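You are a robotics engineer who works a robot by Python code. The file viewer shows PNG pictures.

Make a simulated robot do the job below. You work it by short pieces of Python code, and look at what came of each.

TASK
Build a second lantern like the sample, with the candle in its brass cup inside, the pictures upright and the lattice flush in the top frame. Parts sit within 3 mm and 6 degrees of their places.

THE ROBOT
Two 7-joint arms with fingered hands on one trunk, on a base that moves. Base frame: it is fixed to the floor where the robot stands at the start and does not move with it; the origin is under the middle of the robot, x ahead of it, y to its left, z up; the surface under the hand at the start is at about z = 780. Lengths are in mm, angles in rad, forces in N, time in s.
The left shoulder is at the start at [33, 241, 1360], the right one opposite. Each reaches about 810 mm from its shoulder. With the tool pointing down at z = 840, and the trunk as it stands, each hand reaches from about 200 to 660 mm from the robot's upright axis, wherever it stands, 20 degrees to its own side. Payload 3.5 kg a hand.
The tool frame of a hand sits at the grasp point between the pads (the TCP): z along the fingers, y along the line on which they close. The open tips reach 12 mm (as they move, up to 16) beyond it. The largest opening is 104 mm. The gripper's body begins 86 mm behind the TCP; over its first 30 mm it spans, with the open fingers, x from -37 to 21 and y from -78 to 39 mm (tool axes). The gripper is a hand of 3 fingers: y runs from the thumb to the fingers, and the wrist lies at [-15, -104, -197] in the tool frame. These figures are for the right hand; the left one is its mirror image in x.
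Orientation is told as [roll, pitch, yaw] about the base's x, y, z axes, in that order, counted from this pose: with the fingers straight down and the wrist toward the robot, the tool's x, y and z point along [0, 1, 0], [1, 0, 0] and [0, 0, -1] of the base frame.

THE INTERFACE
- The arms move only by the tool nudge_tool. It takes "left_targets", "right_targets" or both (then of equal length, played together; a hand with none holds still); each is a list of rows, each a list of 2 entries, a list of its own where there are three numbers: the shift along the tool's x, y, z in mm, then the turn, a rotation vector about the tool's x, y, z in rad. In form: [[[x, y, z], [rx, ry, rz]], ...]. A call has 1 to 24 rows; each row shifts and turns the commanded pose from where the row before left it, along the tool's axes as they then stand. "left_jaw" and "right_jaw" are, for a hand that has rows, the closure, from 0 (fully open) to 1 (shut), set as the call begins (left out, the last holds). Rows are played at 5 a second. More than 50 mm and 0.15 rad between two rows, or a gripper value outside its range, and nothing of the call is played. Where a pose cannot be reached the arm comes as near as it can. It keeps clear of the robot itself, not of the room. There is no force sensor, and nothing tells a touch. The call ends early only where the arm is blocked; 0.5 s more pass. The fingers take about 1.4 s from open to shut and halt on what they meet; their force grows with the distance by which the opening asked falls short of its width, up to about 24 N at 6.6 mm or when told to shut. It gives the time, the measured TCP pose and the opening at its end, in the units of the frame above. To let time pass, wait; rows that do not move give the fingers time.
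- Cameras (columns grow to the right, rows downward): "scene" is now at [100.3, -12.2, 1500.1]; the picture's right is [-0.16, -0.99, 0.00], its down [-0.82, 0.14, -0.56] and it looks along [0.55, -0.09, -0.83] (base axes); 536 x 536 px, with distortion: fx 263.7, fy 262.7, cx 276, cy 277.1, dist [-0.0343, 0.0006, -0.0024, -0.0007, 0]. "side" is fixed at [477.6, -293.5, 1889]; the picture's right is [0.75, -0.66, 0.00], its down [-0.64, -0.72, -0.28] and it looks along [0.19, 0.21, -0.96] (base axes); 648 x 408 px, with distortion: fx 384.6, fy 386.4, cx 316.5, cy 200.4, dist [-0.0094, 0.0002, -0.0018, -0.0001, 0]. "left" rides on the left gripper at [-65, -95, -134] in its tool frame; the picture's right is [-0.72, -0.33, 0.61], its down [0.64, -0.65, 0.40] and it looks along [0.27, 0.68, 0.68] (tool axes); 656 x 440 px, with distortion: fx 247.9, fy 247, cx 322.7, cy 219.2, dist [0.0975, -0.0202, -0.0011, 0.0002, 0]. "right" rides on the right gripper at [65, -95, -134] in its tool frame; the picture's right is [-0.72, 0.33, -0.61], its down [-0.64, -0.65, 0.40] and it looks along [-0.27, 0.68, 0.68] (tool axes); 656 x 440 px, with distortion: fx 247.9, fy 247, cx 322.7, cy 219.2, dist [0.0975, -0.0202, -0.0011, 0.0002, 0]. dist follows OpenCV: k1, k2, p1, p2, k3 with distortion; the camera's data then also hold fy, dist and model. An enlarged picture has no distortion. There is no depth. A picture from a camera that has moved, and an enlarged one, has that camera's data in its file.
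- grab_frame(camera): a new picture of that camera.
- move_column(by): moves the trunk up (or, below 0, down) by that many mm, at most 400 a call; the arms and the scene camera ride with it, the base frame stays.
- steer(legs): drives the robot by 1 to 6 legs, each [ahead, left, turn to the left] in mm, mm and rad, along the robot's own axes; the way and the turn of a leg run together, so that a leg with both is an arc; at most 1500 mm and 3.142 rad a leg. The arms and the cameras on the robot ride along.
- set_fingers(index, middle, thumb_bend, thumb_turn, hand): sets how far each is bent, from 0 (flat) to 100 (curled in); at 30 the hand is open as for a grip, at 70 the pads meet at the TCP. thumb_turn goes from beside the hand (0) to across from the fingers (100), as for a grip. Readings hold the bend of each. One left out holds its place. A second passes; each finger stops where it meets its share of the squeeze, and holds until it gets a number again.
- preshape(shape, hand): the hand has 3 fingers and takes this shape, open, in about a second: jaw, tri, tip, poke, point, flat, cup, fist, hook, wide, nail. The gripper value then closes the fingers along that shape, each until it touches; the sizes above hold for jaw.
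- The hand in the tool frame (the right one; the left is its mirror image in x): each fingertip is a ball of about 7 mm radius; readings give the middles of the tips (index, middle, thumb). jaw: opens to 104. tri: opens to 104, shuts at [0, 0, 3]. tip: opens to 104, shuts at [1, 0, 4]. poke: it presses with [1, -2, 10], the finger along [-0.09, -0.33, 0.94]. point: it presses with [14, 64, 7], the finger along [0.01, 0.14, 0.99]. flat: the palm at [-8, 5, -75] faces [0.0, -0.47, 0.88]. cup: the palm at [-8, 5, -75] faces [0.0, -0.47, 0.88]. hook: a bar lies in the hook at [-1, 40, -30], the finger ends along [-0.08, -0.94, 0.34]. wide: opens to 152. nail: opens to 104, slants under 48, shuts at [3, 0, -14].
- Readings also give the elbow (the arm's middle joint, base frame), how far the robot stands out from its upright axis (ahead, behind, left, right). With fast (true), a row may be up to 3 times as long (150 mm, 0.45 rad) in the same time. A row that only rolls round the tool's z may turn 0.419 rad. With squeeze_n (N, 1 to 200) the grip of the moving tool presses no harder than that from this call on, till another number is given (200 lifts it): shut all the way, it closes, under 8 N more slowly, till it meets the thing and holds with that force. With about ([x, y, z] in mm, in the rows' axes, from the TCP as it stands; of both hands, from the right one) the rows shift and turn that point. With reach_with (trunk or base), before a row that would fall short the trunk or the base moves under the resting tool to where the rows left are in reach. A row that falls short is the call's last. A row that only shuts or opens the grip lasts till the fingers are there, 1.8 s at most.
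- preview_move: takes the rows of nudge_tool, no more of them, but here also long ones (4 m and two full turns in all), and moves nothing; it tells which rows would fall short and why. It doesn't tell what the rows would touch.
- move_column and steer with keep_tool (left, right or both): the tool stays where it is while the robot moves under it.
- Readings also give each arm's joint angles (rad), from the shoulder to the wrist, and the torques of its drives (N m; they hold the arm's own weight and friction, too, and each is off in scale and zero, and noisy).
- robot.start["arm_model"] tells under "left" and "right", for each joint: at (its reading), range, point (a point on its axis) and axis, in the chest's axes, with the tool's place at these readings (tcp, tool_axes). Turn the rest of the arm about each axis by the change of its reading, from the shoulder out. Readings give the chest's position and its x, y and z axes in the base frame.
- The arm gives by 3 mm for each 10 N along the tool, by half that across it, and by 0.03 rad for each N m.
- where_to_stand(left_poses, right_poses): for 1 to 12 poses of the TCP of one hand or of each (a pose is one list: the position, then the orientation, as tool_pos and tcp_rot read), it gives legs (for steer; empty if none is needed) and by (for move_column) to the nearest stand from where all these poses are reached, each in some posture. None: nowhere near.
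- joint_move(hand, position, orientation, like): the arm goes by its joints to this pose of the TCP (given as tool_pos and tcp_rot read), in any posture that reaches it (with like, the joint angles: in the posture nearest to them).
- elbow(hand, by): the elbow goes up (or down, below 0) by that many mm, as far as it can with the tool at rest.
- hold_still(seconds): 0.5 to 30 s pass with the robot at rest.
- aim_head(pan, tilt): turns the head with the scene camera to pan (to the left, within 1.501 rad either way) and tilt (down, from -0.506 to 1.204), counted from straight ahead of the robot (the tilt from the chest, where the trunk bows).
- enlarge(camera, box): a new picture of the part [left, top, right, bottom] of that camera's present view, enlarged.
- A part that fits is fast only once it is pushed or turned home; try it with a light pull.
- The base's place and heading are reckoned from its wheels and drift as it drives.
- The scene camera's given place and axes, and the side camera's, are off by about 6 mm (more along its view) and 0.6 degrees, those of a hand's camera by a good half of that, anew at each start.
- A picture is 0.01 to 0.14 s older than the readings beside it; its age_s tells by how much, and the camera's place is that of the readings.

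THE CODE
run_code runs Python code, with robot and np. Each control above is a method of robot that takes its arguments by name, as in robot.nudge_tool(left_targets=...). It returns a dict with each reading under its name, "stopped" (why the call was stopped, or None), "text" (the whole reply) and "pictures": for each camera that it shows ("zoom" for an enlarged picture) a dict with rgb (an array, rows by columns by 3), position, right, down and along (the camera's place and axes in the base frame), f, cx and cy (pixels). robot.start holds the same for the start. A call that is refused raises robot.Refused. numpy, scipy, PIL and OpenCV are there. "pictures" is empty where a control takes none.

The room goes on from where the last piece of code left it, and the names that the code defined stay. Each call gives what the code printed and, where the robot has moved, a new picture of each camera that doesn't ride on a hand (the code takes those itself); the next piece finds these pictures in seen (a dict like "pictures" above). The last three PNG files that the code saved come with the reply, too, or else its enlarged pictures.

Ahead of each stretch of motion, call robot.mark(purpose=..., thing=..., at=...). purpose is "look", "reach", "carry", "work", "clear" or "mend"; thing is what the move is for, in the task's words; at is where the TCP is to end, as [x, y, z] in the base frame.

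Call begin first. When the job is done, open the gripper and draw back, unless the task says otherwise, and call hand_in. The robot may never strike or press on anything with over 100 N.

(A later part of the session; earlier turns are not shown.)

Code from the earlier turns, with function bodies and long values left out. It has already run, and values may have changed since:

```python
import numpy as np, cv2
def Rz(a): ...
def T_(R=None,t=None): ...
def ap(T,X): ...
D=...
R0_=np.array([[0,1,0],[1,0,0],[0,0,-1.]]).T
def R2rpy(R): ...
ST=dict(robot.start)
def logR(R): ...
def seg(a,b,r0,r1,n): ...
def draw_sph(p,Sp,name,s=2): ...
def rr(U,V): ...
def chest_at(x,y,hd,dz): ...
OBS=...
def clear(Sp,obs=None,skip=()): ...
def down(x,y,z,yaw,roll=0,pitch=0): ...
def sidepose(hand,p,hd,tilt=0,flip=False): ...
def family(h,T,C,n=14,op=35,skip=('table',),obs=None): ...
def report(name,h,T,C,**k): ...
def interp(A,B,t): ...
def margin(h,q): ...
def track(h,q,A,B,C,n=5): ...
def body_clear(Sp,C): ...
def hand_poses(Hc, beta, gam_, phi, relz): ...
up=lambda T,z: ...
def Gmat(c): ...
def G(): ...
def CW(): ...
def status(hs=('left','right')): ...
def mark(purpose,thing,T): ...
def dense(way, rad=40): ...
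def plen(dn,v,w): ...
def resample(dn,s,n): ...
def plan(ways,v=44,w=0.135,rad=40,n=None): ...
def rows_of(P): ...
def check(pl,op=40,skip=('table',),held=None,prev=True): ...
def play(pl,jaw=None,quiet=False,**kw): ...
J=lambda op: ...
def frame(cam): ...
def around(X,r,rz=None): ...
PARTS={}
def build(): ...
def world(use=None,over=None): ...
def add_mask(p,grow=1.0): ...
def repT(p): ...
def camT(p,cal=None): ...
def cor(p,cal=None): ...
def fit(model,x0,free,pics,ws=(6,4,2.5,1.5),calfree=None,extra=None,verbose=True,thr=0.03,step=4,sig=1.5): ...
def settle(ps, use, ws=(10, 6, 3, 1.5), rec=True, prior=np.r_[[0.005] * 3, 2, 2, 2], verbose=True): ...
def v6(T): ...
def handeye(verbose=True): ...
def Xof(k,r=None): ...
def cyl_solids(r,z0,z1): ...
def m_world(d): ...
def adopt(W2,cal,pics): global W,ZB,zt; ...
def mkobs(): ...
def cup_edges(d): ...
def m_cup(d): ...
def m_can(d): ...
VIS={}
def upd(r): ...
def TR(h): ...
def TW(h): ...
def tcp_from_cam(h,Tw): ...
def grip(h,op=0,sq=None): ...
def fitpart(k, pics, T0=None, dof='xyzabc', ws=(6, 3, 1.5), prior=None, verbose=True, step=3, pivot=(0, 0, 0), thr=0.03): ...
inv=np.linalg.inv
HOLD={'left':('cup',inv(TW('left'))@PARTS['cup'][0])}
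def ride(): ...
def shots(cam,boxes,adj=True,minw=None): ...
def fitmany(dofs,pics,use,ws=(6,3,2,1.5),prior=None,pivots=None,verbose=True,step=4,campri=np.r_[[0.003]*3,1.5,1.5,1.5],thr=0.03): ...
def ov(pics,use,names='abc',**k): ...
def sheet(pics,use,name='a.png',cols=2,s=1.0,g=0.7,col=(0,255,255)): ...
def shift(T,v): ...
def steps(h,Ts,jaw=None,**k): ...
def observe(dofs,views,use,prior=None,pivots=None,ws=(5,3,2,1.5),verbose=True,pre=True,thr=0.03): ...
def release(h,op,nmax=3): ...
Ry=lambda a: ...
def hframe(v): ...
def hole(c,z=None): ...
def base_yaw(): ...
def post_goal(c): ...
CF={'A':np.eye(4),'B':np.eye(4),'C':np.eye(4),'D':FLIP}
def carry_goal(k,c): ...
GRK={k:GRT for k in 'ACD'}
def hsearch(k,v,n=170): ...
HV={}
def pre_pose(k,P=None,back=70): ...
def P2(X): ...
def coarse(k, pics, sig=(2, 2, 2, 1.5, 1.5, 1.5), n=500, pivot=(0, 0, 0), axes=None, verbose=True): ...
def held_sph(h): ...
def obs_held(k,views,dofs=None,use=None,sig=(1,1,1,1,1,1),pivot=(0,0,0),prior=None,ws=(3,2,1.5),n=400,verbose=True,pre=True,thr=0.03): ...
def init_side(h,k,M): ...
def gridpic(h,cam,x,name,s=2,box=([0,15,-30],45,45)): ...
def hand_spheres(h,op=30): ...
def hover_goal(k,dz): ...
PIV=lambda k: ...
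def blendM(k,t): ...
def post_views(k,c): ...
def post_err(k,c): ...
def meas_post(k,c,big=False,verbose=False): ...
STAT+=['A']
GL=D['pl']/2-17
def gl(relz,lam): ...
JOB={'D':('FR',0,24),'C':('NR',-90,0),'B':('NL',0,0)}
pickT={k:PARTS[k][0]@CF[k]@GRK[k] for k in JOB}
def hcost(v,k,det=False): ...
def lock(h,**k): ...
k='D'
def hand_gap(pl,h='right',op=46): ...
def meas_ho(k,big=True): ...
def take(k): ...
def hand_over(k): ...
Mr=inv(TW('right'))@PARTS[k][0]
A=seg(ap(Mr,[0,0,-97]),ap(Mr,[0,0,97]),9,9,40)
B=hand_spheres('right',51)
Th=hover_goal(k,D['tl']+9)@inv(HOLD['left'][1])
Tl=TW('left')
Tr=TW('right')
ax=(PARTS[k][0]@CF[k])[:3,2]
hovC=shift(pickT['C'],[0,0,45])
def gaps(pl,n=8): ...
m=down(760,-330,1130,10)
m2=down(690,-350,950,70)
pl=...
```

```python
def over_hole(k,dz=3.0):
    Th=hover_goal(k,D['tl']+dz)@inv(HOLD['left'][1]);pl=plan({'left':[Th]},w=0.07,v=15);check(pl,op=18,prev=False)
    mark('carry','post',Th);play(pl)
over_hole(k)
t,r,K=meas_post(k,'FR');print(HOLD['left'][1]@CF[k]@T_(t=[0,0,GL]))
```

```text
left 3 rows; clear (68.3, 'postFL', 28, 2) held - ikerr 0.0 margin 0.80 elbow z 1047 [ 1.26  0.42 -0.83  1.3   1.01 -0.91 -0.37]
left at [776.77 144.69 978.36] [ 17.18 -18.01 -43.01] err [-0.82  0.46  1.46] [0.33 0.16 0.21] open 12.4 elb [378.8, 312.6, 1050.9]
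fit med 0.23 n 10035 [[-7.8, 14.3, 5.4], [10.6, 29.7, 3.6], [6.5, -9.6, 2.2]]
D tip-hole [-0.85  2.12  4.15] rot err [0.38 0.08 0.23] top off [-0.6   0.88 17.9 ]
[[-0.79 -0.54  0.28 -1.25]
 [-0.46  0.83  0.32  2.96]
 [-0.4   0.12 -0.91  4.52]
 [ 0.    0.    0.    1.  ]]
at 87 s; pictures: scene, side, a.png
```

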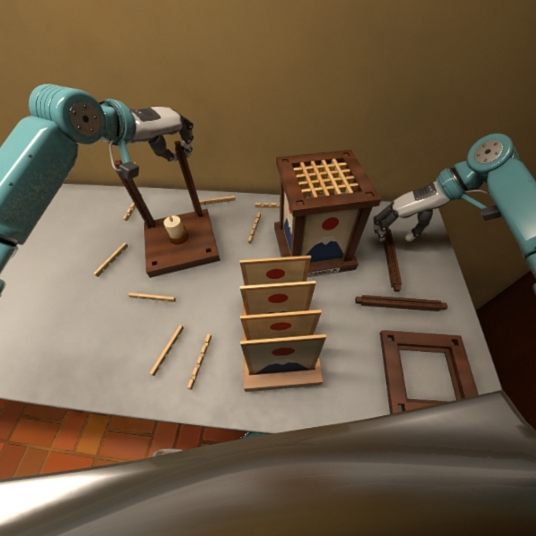

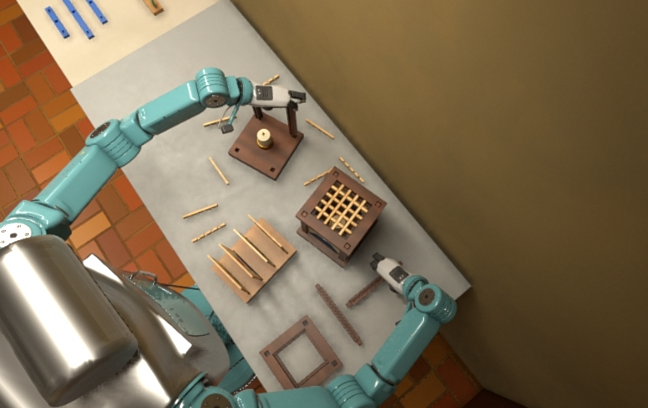

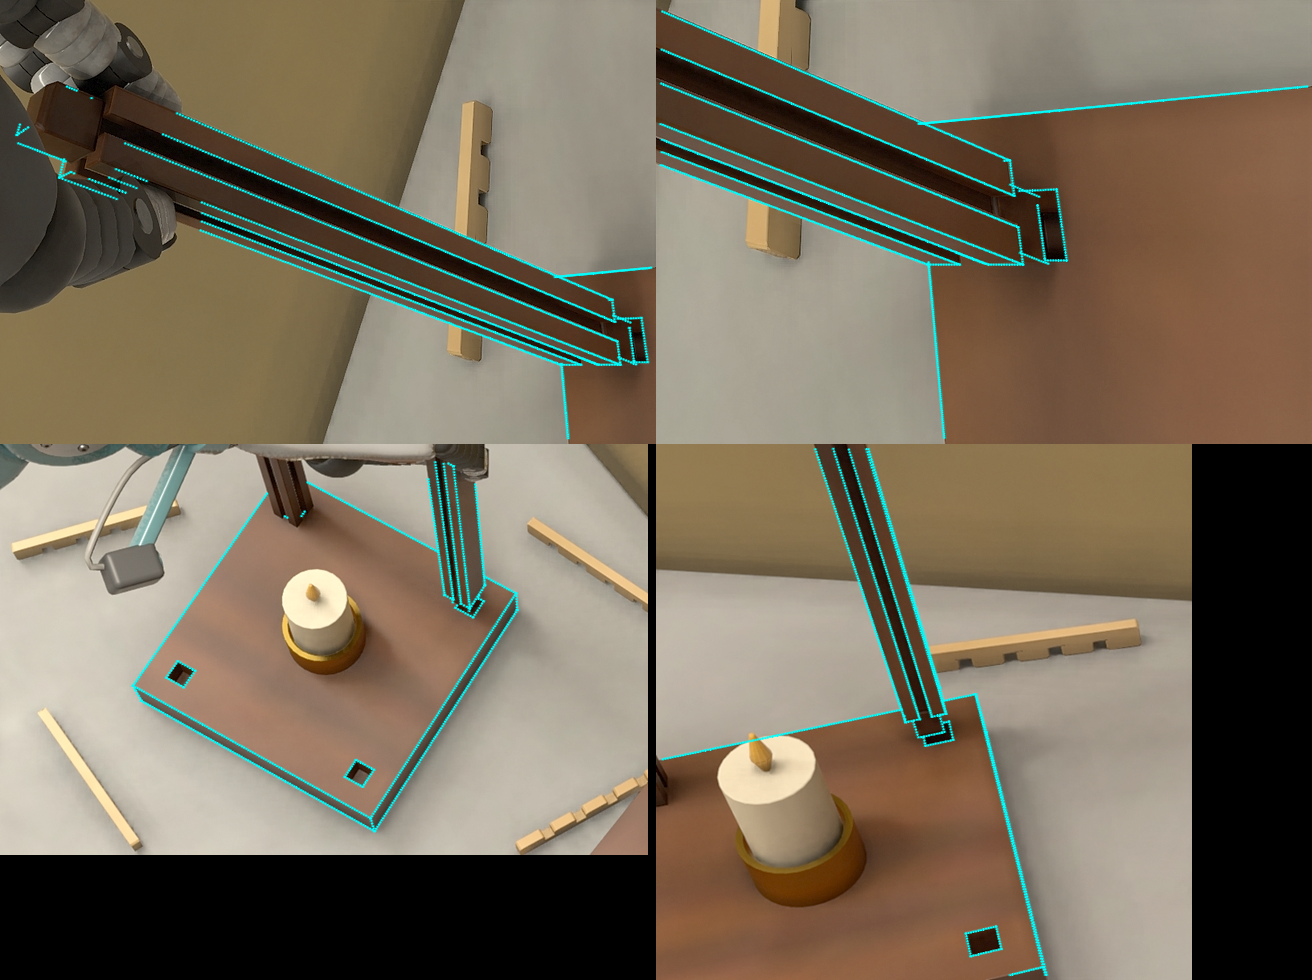

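```python
def push_home(k,c,t,r,extra=3.0):
    T=TW('left');tq0=np.array(ST['left_joint torques']);h=t[2]
    Ta=shift(T,[-t[0],-t[1],0]);Tb=hover_goal(k,0)@inv(HOLD['left'][1])
    Ts=[shift(Ta,[0,0,-max(h-2.5,0.5)]),shift(Ta,[0,0,-h]),shift(Ta,[0,0,-h-4]),shift(Tb,[0,0,5]),shift(Tb,[0,0,0.5]),shift(Tb,[0,0,-extra])]
    mark('work','post',Tb);steps('left',Ts);print('torque',np.array(ST['left_joint torques'])-tq0)
    ride();z=post_err(k,c)[0][2]
    if z<-11:
        H=HOLD.pop('left');PARTS[k][0]=hover_goal(k,0)
        K=observe({k:'xyzabc','base':'xyc'},post_views(k,c),STAT,prior={k:1,'base':.5},ws=(6,4,2.5,1.5),verbose=False,pivots={k:(0,0,85 if k=='D' else -85)});print('fit med %.2f'%fit.med);post_err(k,c)
        sheet([K[1],[p for p in K if p['cam']=='scene'][1]],[k],g=.55)
push_home(k,'FR',t,r)
```

```text
left at [776.37 143.18 959.26] [ 16.83 -18.59 -42.89] err [-0.98 -1.01  1.83] [-0.13 -0.06  0.16] open 12.3 elb [377.5, 310.0, 1037.8]
torque [-3.16  0.47 -1.44 -0.5  -0.04 -0.72  0.1 ]
D tip-hole [ -0.8   -1.38 -14.92] rot err [-0.13 -0.06  0.16] top off [-0.99 -0.98 -1.16]
fit med 0.23
D tip-hole [  0.    -0.04 -13.81] rot err [ 0.28 -0.1  -0.23] top off [-0.33 -0.95 -0.06]
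at 89 s; pictures: scene, side, a.png
```

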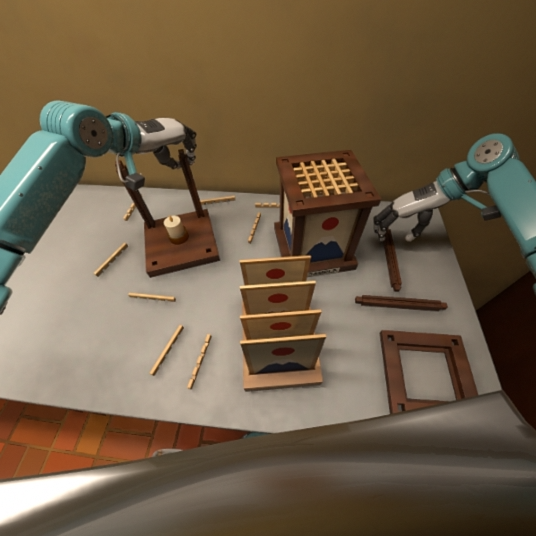

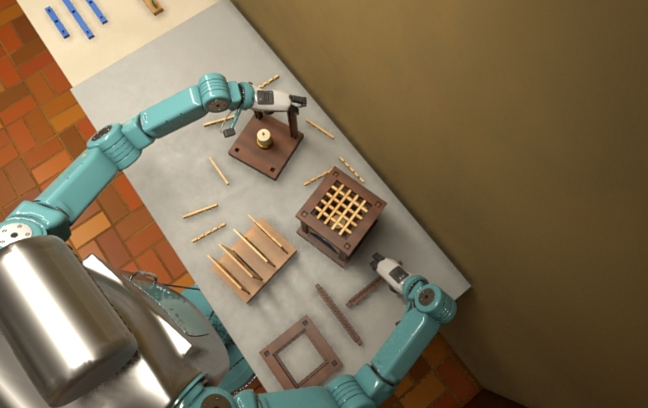

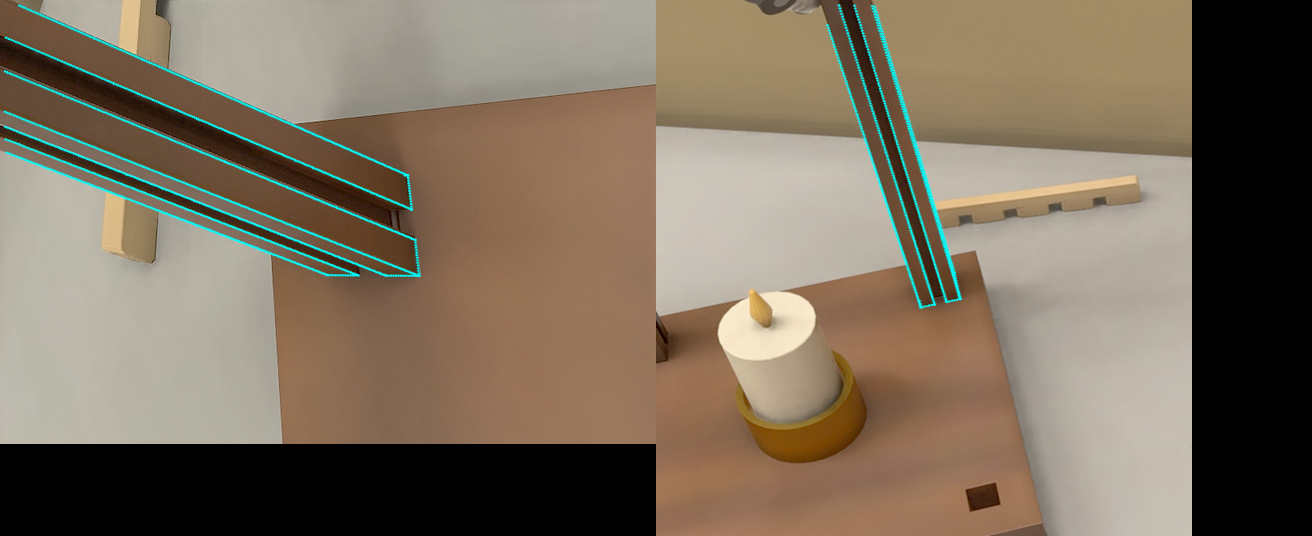

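```python
def let_go(k,c):
    T=TW('left');mark('clear','post',shift(T,[0,0,60]));release('left',50)
    K=observe({k:'xyabc'},post_views(k,c),STAT+['base'],prior={k:1.5},ws=(6,4,2.5,1.5),verbose=False,pivots={k:(0,0,85 if k=='D' else -85)});post_err(k,c)
    OBS['post'+c]=(PARTS[k][0],(-9,9,-9,9,-100,100));STAT.append(k)
let_go('D','FR')
def gl(relz,lam): return T_(Rz(np.radians(relz+90))@R0_@Ry(lam),[0,0,GL])@T_(t=[0.5,0,-4])
k='C';JOB['C']=('NR',-90,0);JOB['B']=('NL',0,0)
K=observe({'C':'xyc'},{'right':['C','sample','B']},STAT+['B'],prior={'C':1});print(TW('right')[:3,3],TR('right')[:3,3])
Tp=PARTS['C'][0]@GRK['C'];Tpre=pre_pose('C');print(Tpre[:3,3],np.degrees(R2rpy(Tpre[:3,:3])))
T=TW('left')
pl=plan({'left':[shift(T,[0,0,80]),Tpre],'right':[shift(Tp,[0,0,25]),Tp]},rad={'left':30,'right':10})
check(pl,op=48)
```

```text
left opening 53.3 tries 1 t 90.7
D tip-hole [ -0.04   0.19 -13.81] rot err [ 0.03 -0.04  1.25] top off [-0.18  0.1  -0.06]
  ri:689/710(0.30) ri:941/973(0.28) ri:1603/1639(0.57)
  C.x=-0.31(0.07)  C.y=-0.24(0.07)  C.c=-0.19(0.03)
   right adj [-0.08  0.15  0.09] [-1.03  0.77  0.58] sd 0.16
[ 680.2  -346.91  834.56] [ 681.78 -346.42  834.04]
[ 563.36 -121.04 1224.35] [ 25.41 -42.41 -46.45]
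left 12 rows; clear (7.2, 'postFR', 24, 0) held - ikerr 0.0 margin 0.39 elbow z 1046 [ 1.6   0.01 -0.97  2.13  0.35 -1.59  0.67]
right 12 rows; clear (50.6, 'sample', 19, 3) held - ikerr 0.0 margin 0.45 elbow z 996 [ 0.8   0.79 -0.45  1.18  1.51 -1.44 -1.33]
every row is in reach
at 91 s; pictures: scene, side, 702_zoom.png, 703_zoom.png, 704_zoom.png
```

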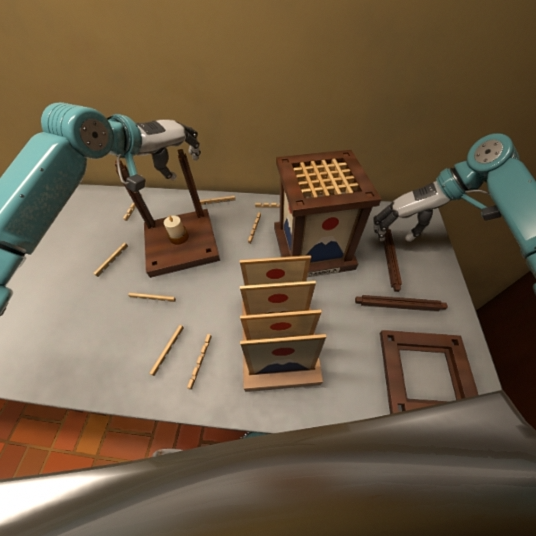

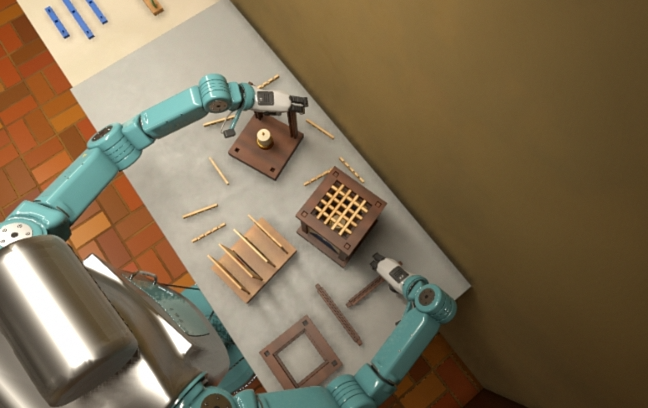

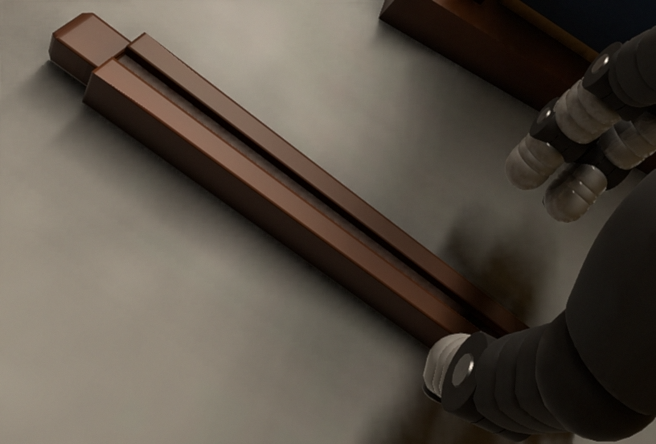

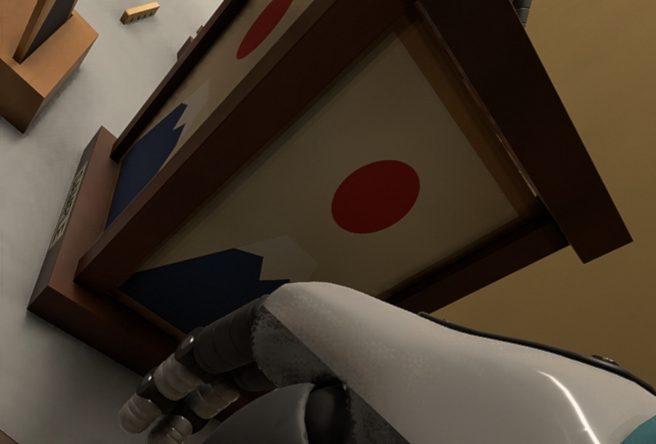

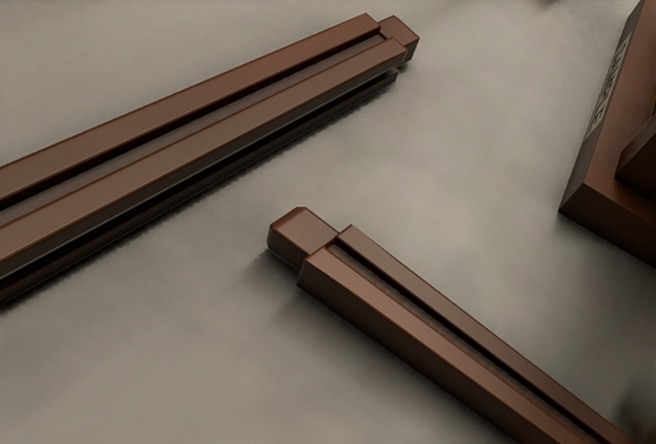

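```python
mark('reach','post',Tp);play(pl,jaw={'right':J(36)} if False else None)
r=upd(robot.preshape(shape='tip',hand='left'));print(ST['left_fingertips'],ST['left_bend'],ST['left_opening'],ST['time_s'])
K=observe({},{'right':['C','sample','B']},STAT+['B','C'],verbose=False);M=inv(TW('right'))@PARTS['C'][0];print(M[:3]);Tv=TW('right')
assert abs(M[1,3])<3 and 3.5<M[2,3]<7.5
lock('right',index=68,middle=68,thumb_bend=68)
VIS['right']=Tv;init_side('right','C',M)
K=obs_held('C',{'right':['C',ap(Tv,around([0,0,0],25)),'sample','B']},use=STAT+['B'],sig=(1,1.5,1.5,1,1,2),n=800,pre=False,prior={'C':1},verbose=False)
print(HOLD['right'][1][:3]);sheet([K[0],frame('left')],['C'],g=.55)
```

```text
left at [ 563.52 -121.25 1224.83] [ 25.48 -42.59 -46.44] err [ 0.16 -0.21  0.48] [-0.1  -0.17  0.06] open 51.3 elb [438.1, 198.7, 1131.7]
right at [ 674.79 -348.12  794.54] [-0.07 -0.21 84.93] err [ 0.57 -0.04  1.3 ] [ 0.2  -0.09 -0.04] open 49.4 elb [404.6, -476.3, 983.9]
[[0.5, 57.2, 2.7], [8.5, -3.7, -43.1], [0.0, -59.0, 2.7]] [31.0, 90.0, 33.0, 97.0] 95.2 94.4
[[-0.    0.    1.   21.14]
 [ 0.    1.   -0.    0.2 ]
 [-1.    0.   -0.    5.68]]
right [[5.1, 11.5, 3.5], [-11.4, 11.2, 5.7], [2.0, -16.9, 4.3]] [67.0, 66.0, 67.0, 100.0] 12.8 t 98.6
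[[-0.01 -0.02  1.   20.38]
 [-0.01  1.    0.02 -1.25]
 [-1.   -0.01 -0.01  6.1 ]]
at 102 s; pictures: scene, side, a.png
```

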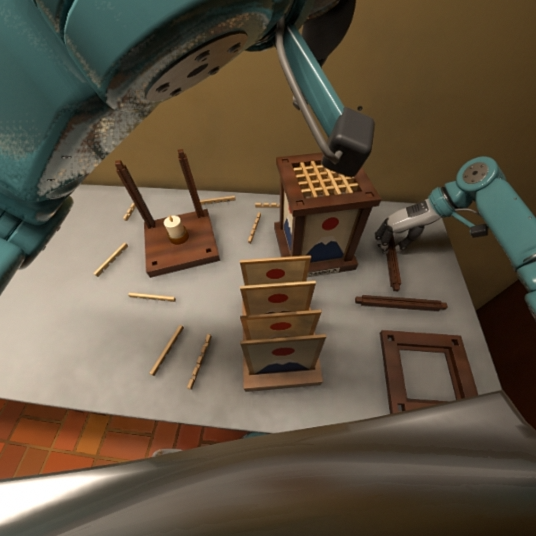

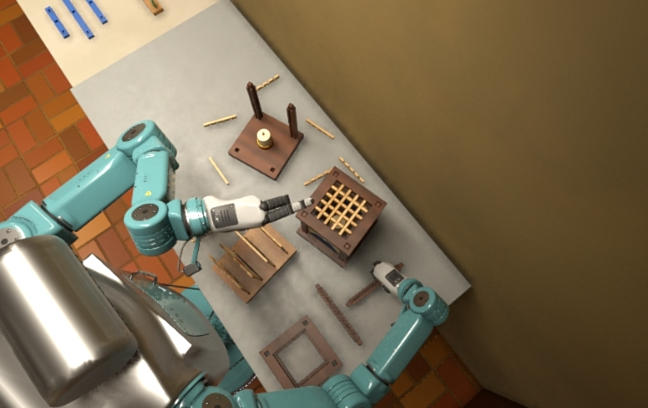

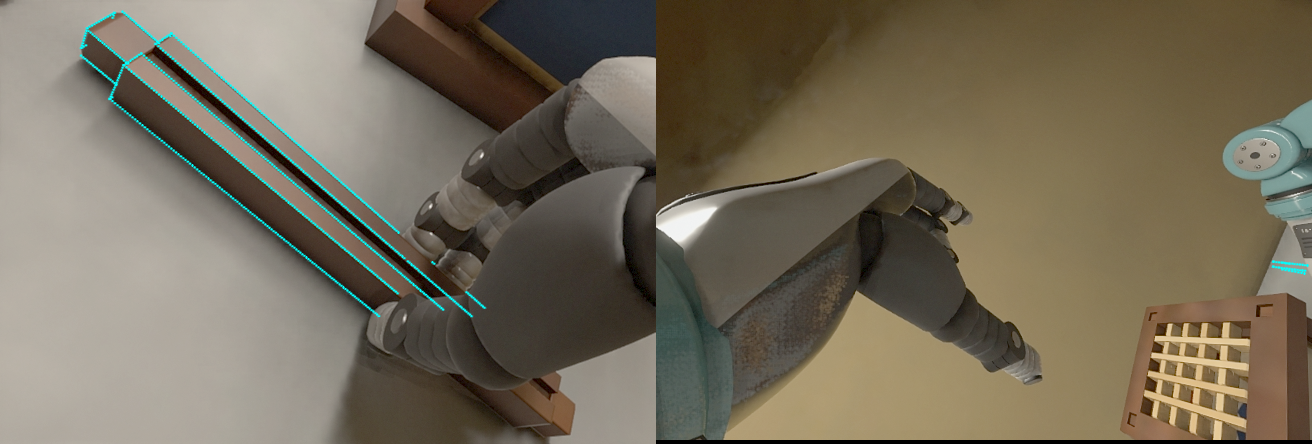

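```python
GL=D['pl']/2-14;k='C';T=TW('right')
Tho=hframe(HV[k])@inv(HOLD['right'][1]);print(Tho[:3,3],np.degrees(R2rpy(Tho[:3,:3])))
mid=interp(T,Tho,0.25);mid[:3,3]=[675,-350,1090]
pl=plan({'right':[shift(T,[0,-8,120]),mid,Tho]},rad=70)
check(pl,op=18,held={'right':held_sph('right')});hand_gap(pl,op=60)
```

```text
[ 686.2  -147.14 1120.35] [ 43.59 -19.01  62.64]
right 13 rows; clear (60.4, 'sample', 19, 0) held (61.3, 'sample', 0, 11) ikerr 0.0 margin 0.08 elbow z 993 [ 1.42  0.51 -0.52  0.99  1.95 -1.63 -0.29]
every row is in reach
gap to other hand [185, 138, 96, 61, 40, 36]
at 104 s; pictures: scene, side
```

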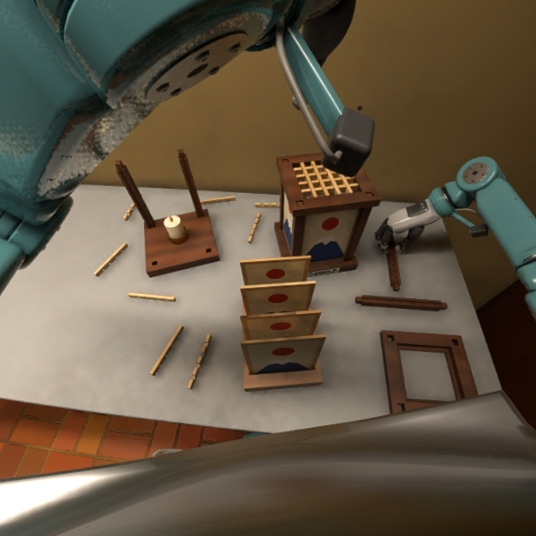

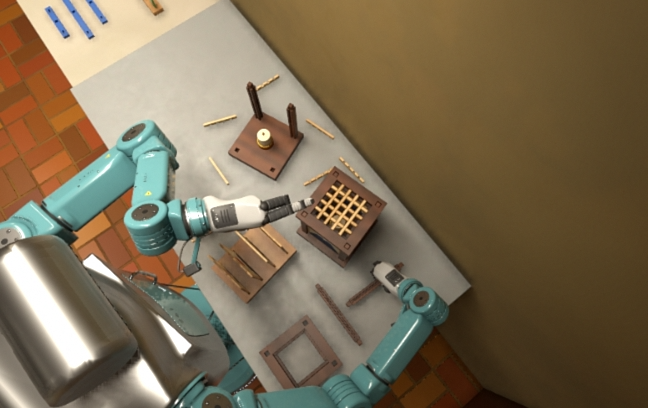

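```python
pl['left']=[TW('left')]*len(pl['right'])
mark('carry','post',Tho);play(pl,jaw={'left':J(42)});print(ST['left_fingertips'],ST['left_bend'],ST['time_s'])
K=meas_ho(k);print(HOLD['right'][1][:3],ST['right_fingertips'])
```

```text
right at [ 684.18 -144.81 1120.56] [ 43.53 -18.83  63.11] err [-2.02  2.33  0.2 ] [-0.18  0.03  0.45] open 12.0 elb [502.5, -400.1, 1097.6]
left at [ 563.32 -121.35 1225.13] [ 25.43 -42.54 -46.5 ] err [-0.1 -0.3  0.2] [0. 0. 0.] open 43.7 elb [437.0, 197.3, 1129.0]
[[-0.2, 27.9, 3.9], [8.7, -4.0, -47.7], [0.2, -29.2, 3.1]] [54.0, 93.0, 53.0, 100.0] 107.5
  coarse C [-0.91  1.01  2.19  4.59  1.25  0.27] score 0.275 from 0.147
  coarse C [-0.44  0.02  0.72  0.01 -0.03  1.08] score 0.279 from 0.274
  le:292/302(0.62) le:893/897(0.15) ri:754/831(0.20) ri:778/848(0.16) ri:540/641(0.34) si:1205/1245(0.32)
  C.x=4.59(0.11)  C.y=-2.05(0.04)  C.z=-1.12(0.11)  C.a=-0.68(0.09)  C.b=0.42(0.03)  C.c=0.78(0.08)
   left adj [ 0.06  0.07 -0.01] [-0.01 -1.66 -0.24] sd 0.19
   right adj [-0.1  -0.13 -0.01] [ 1.68 -0.81  0.09] sd 0.13
in left tool
 [[ 0.05  1.   -0.08 -6.4 ]
 [ 1.   -0.05  0.03  0.32]
 [ 0.03 -0.09 -1.   72.11]]
[[-0.04  0.06  1.   19.38]
 [ 0.03  1.   -0.06 -2.82]
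 [-1.    0.03 -0.04  5.16]] [[5.3, 10.7, 5.2], [-12.6, 13.2, 6.1], [-1.0, -14.1, 4.6]]
at 108 s; pictures: scene, side, a.png
```

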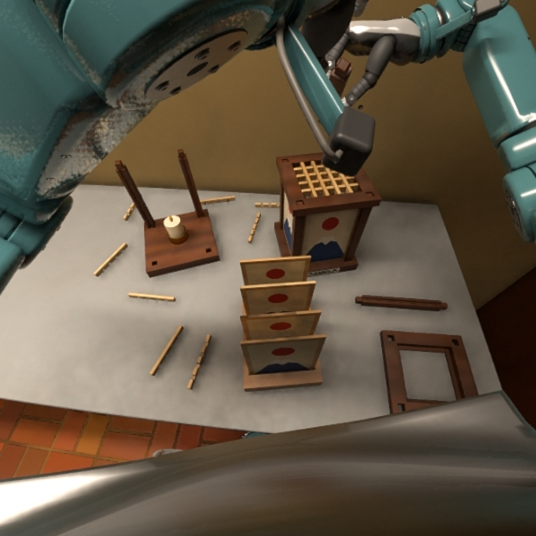

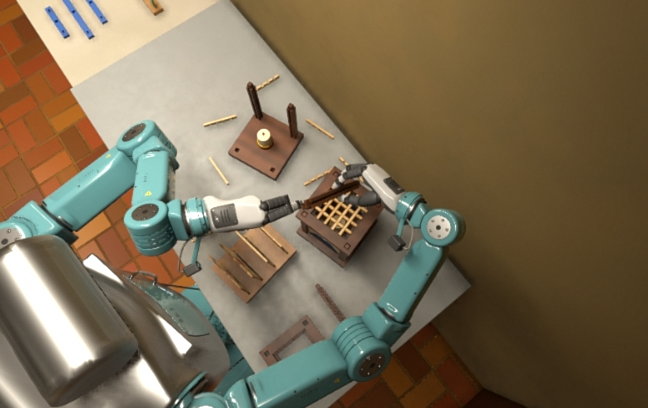

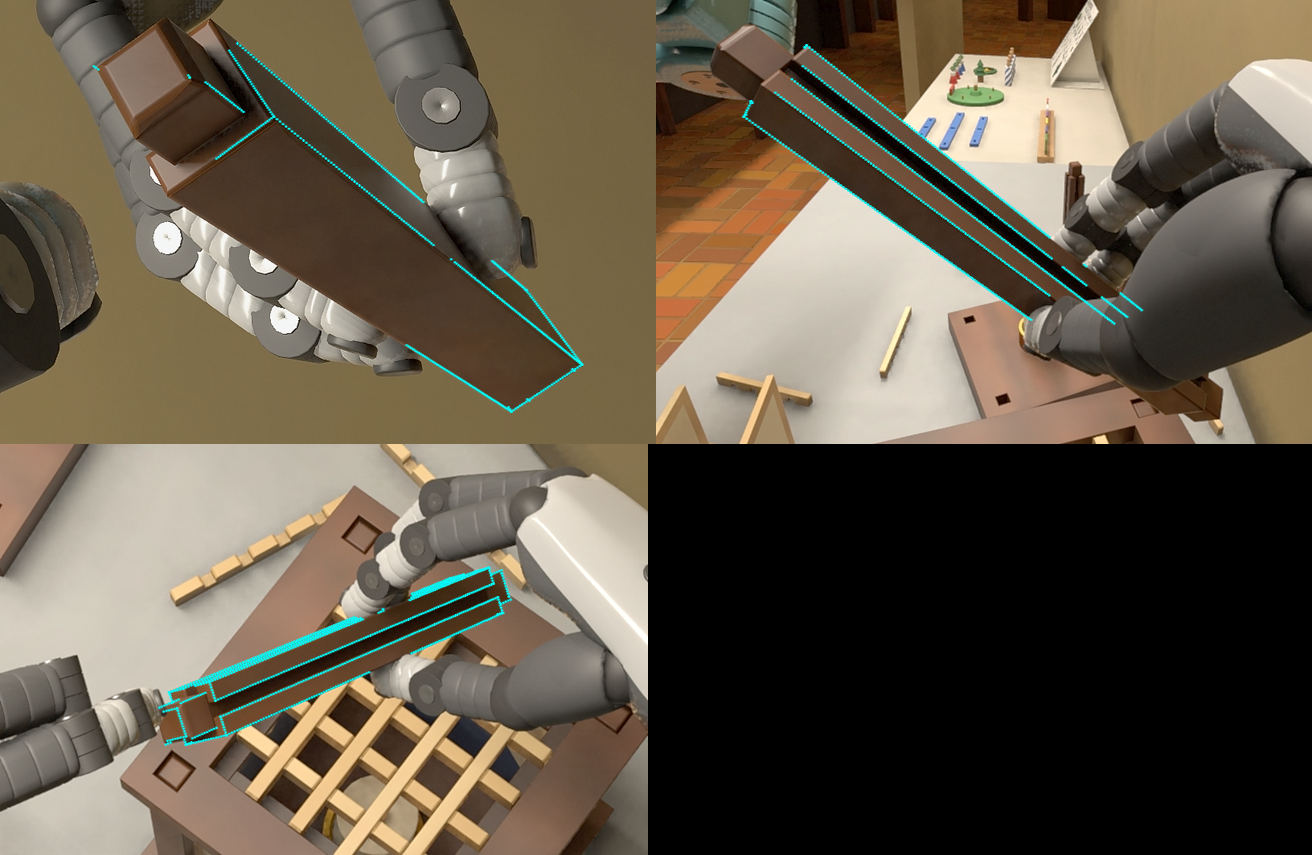

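```python
import inspect
np.set_printoptions(precision=2,suppress=True,linewidth=160)
K=take('C')
print(ST['left_fingertips'],ST['right_fingertips'])
```

```text
left at [ 611.29 -136.99 1177.84] [ 27.26 -41.96 -42.14] err [ 1.6   0.39 -1.49] [ 0.16  0.23 -0.02] open 44.1 elb [438.6, 191.6, 1123.8]
  coarse C [-0.35  0.56  1.13  0.05 -0.13  0.33] score 0.295 from 0.254
  le:382/413(0.41) le:790/797(0.16) ri:728/795(0.18) ri:788/854(0.15) ri:564/635(0.24) si:904/940(0.31)
  C.x=2.42(0.18)  C.y=-0.51(0.06)  C.z=-0.26(0.12)  C.a=-0.17(0.07)  C.b=0.21(0.04)  C.c=0.17(0.07)
   left adj [-0.1   0.02  0.08] [ 0.71 -0.9  -0.69] sd 0.21
   right adj [-0.07 -0.12  0.07] [ 1.9  -0.83  0.27] sd 0.13
in left tool
 [[ 0.01  1.   -0.   -0.68]
 [ 1.   -0.01 -0.01  1.08]
 [-0.01 -0.   -1.    2.74]]
[[-0.2, 27.9, 3.9], [8.7, -4.0, -47.7], [0.2, -29.2, 3.1]] [[5.3, 10.7, 5.2], [-12.6, 13.2, 6.1], [-1.0, -14.1, 4.6]]
at 109 s; pictures: scene, side, a.png
```

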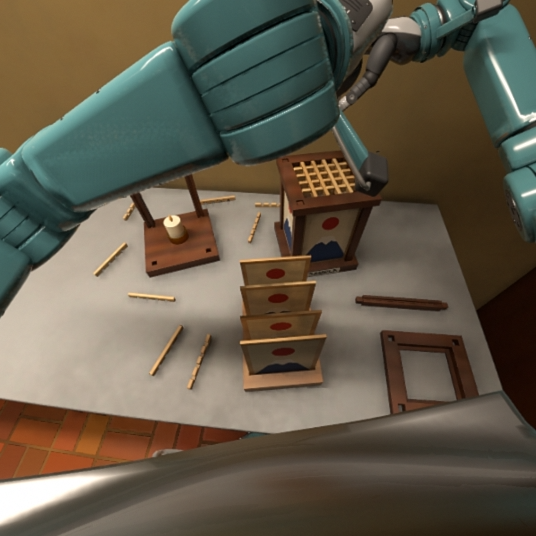

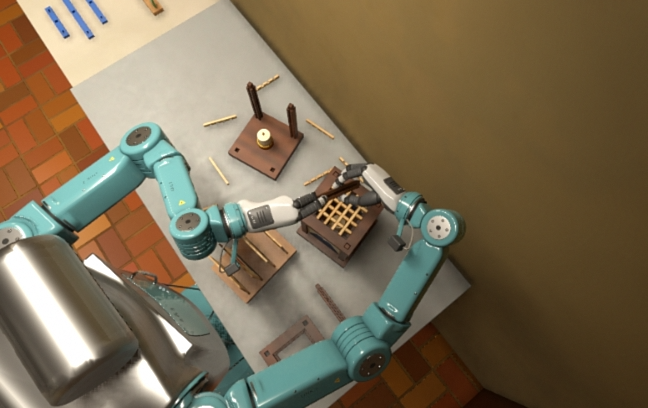

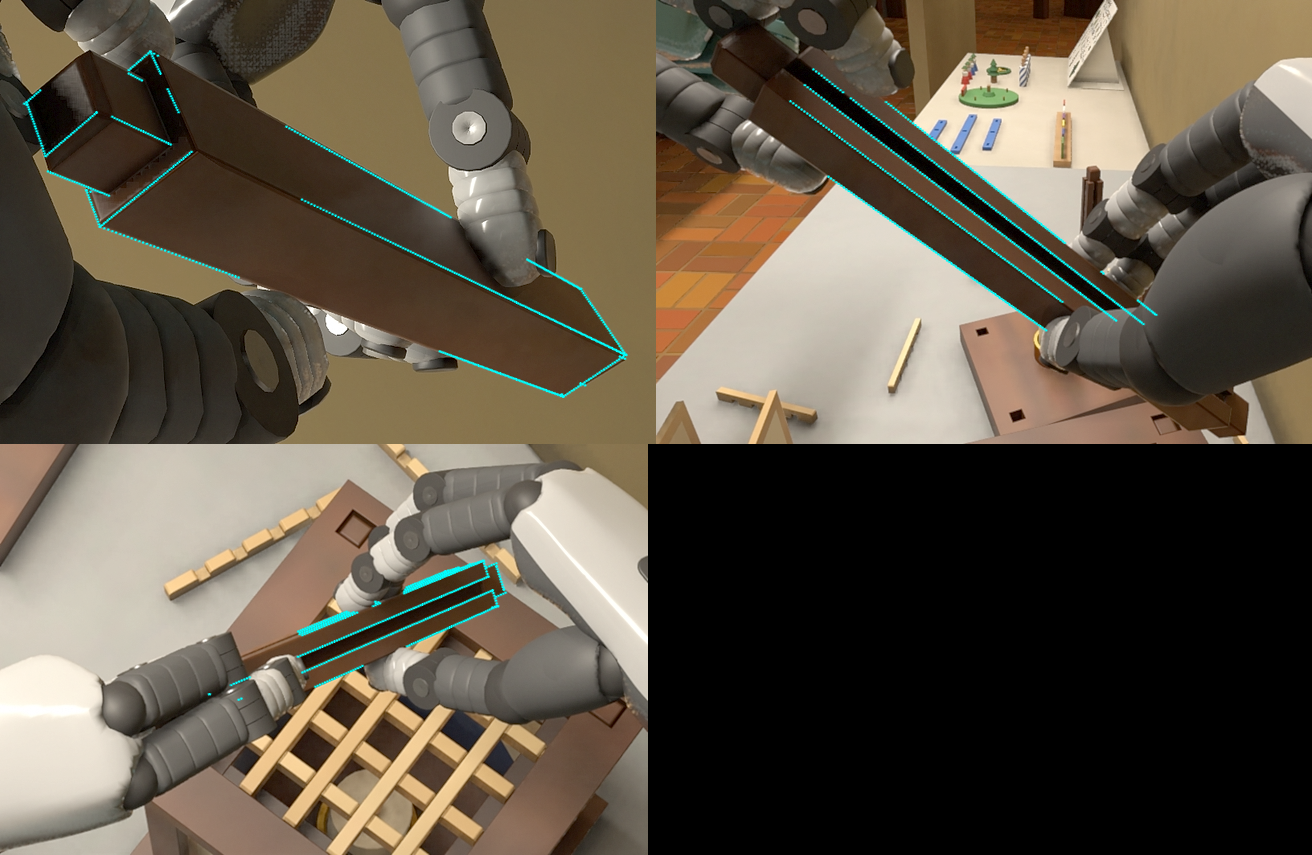

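```python
grip('left',12)
print(ST['left_fingertips'],ST['left_bend'])
K=meas_ho('C',False)
```

```text
left opening 16.0 tips [[-1.3, 12.1, 3.1], [9.1, -3.8, -55.1], [-2.5, -10.3, 1.2]] bend [68.0, 99.0, 65.0, 100.0] t 110.4
[[-1.3, 12.1, 3.1], [9.1, -3.8, -55.1], [-2.5, -10.3, 1.2]] [68.0, 99.0, 65.0, 100.0]
  coarse C [0.   2.37 0.18 0.94 0.45 1.14] score 0.291 from 0.119
  le:292/327(0.37) le:788/793(0.15) ri:688/761(0.17) ri:777/840(0.15) ri:531/613(0.26) si:939/970(0.31)
  C.x=1.98(0.18)  C.y=-0.36(0.05)  C.z=-0.96(0.13)  C.a=-0.59(0.09)  C.b=0.51(0.04)  C.c=0.78(0.08)
   left adj [-0.08 -0.03  0.07] [ 0.72 -0.96 -0.92] sd 0.20
   right adj [ 0.03 -0.06 -0.  ] [1.6  0.35 0.65] sd 0.13
in left tool
 [[ 0.04  1.   -0.02 -0.37]
 [ 1.   -0.04  0.01  2.73]
 [ 0.01 -0.02 -1.    3.68]]
at 110 s; pictures: scene, side, a.png
```

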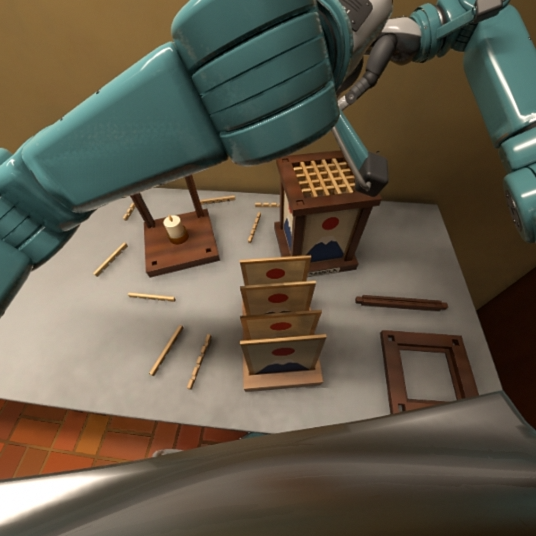

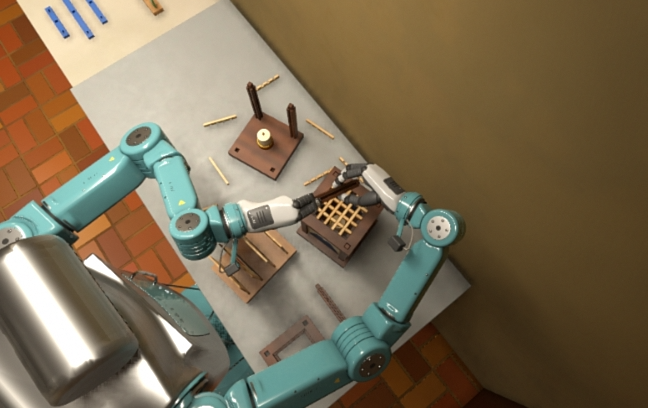

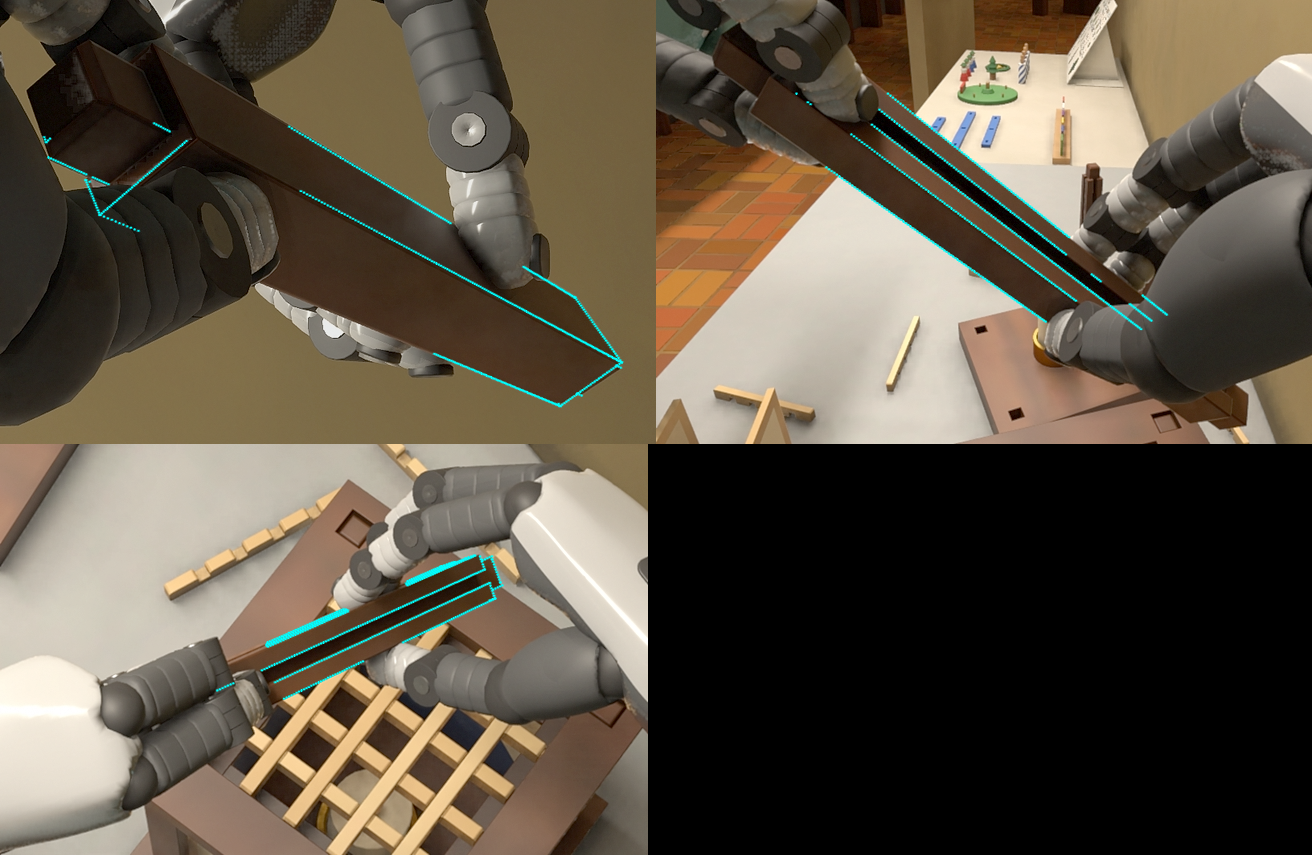

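```python
K=hand_over('C')
status()
```

```text
right opening 48.5 tries 2 t 112.2
  coarse C [-1.67 -0.19  1.58 -0.94  1.33 -3.48] score 0.312 from 0.170
  coarse C [ 0.12  0.19  0.54 -0.09 -0.04 -0.13] score 0.318 from 0.316
  le:355/422(0.24) le:813/817(0.15) ri:871/948(0.17) ri:928/987(0.16) ri:699/777(0.23) si:965/1005(0.32)
  C.x=2.13(0.21)  C.y=-0.62(0.10)  C.z=-0.62(0.14)  C.a=-0.52(0.07)  C.b=0.29(0.04)  C.c=0.66(0.07)
   left adj [-0.07 -0.01  0.07] [ 0.84 -0.91 -1.02] sd 0.21
   right adj [ 0.02 -0.06  0.02] [1.66 0.38 0.64] sd 0.12
in left tool
 [[-0.01  1.    0.    0.7 ]
 [ 1.    0.01  0.04  2.77]
 [ 0.04  0.   -1.    4.19]]
[[-2.3, 11.8, 2.9], [9.2, -3.3, -57.9], [0.2, -11.0, 2.3]]
left [ 609.66 -136.95 1178.23] [ 27.26 -41.97 -42.22] open 15.1 q [ 1.59 -0.   -1.16  1.98  0.2  -1.5   0.77] elb [438.6, 191.6, 1123.8]
right [ 684.68 -145.29 1121.84] [ 43.53 -18.87  63.11] open 48.5 q [ 1.43  0.54 -0.59  1.02  2.01 -1.6  -0.29] elb [504.8, -398.8, 1099.8]
at 112 s; pictures: scene, side, a.png
```

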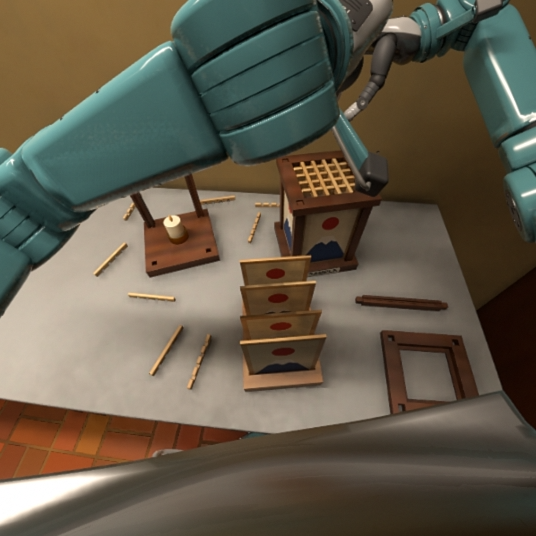

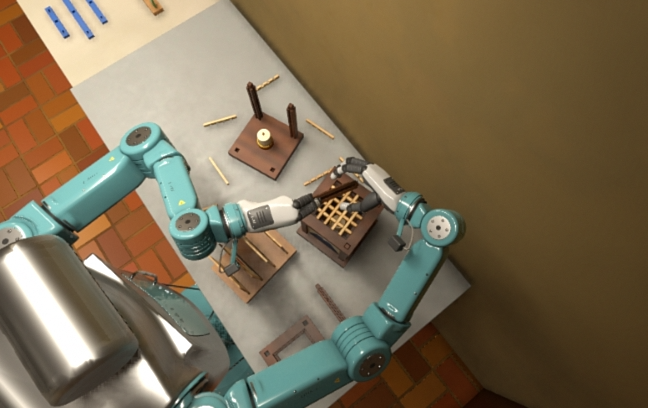

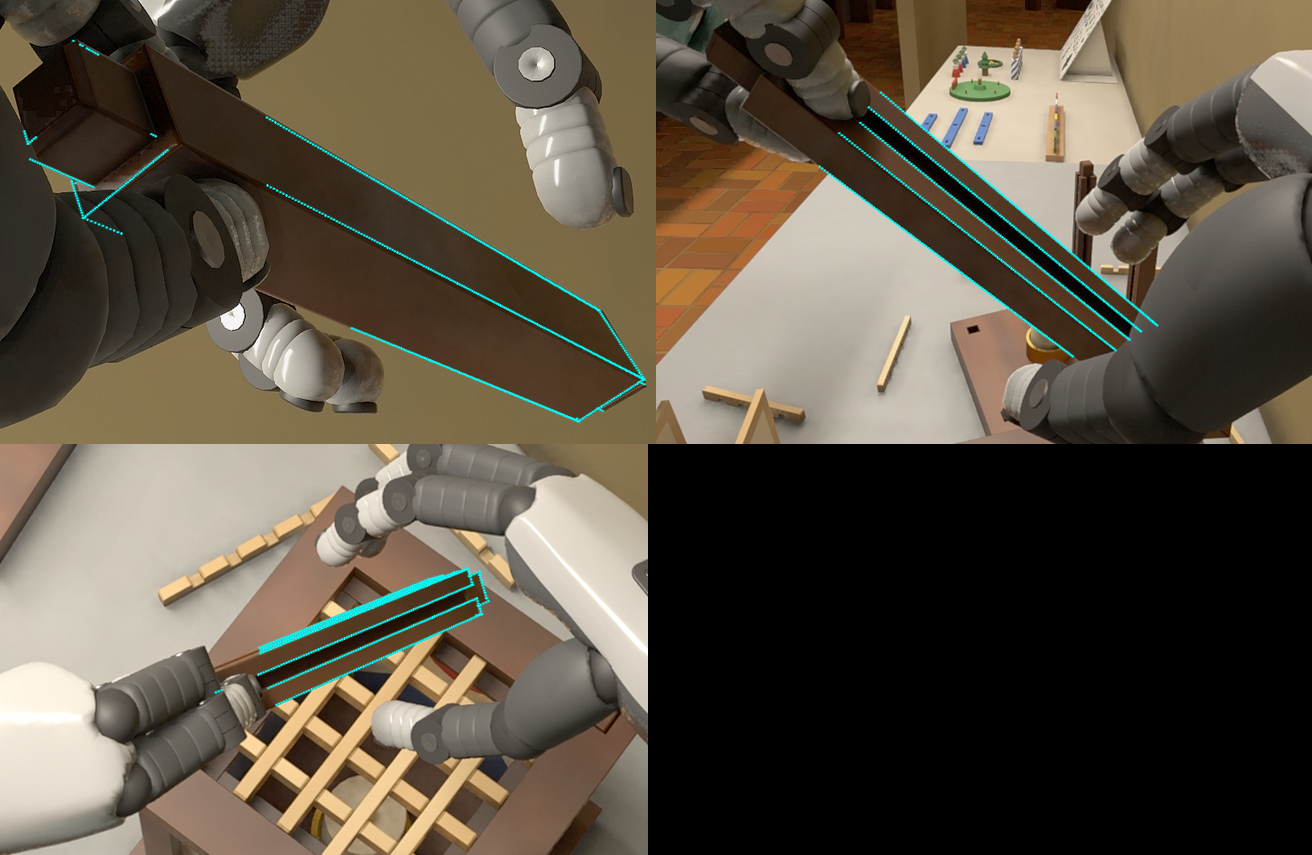

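```python
k='C'
Tl=TW('left');Tr=TW('right')
Th=hover_goal(k,D['tl']+9)@inv(HOLD['left'][1]);print(Th[:3,3],np.degrees(R2rpy(Th[:3,:3])))
print('hole NR',hole('NR'),'pickB',pickT['B'][:3,3],np.degrees(R2rpy(pickT['B'][:3,:3])))
def lerpT(A,B,t,pos): return T_(interp(A,B,t)[:3,:3],pos)
wl=[shift(Tl,[-10,6,10]),lerpT(Tl,Th,0.25,[610,-40,1150]),lerpT(Tl,Th,0.8,[645,80,1060]),shift(Th,[0,0,25]),Th]
hB=shift(pickT['B'],[0,0,60])
wr=[Tr@T_(t=[0,-6,-50]),lerpT(Tr,hB,0.45,[630,-300,1080]),lerpT(Tr,hB,0.9,[545,-375,930]),hB]
pl=plan({'left':wl,'right':wr})
check(pl,op=40,held={'left':held_sph('left')});gaps(pl)
```

```text
[655.65  99.91 986.77] [ 0.19 -2.17 18.31]
hole NR [658.21 101.51 802.62] pickB [ 520.04 -379.6   793.24] [ 0.    0.   -4.75]
left 15 rows; clear (73.4, 'postFR', 19, 14) held (-1.5, 'base', 0, 14) ikerr 0.0 margin 0.18 elbow z 1083 [ 1.44  0.37 -1.12  1.75  0.65 -1.78  1.22]
right 15 rows; clear (59.6, 'sample', 15, 8) held - ikerr 0.0 margin 0.00 elbow z 1099 [ 0.6   1.68 -1.01  2.51  0.44 -1.03  1.54]
every row is in reach
0 12; 1 18; 2 58; 3 97; 4 141; 5 184; 6 224; 7 264;
at 112 s; pictures: scene, side
```

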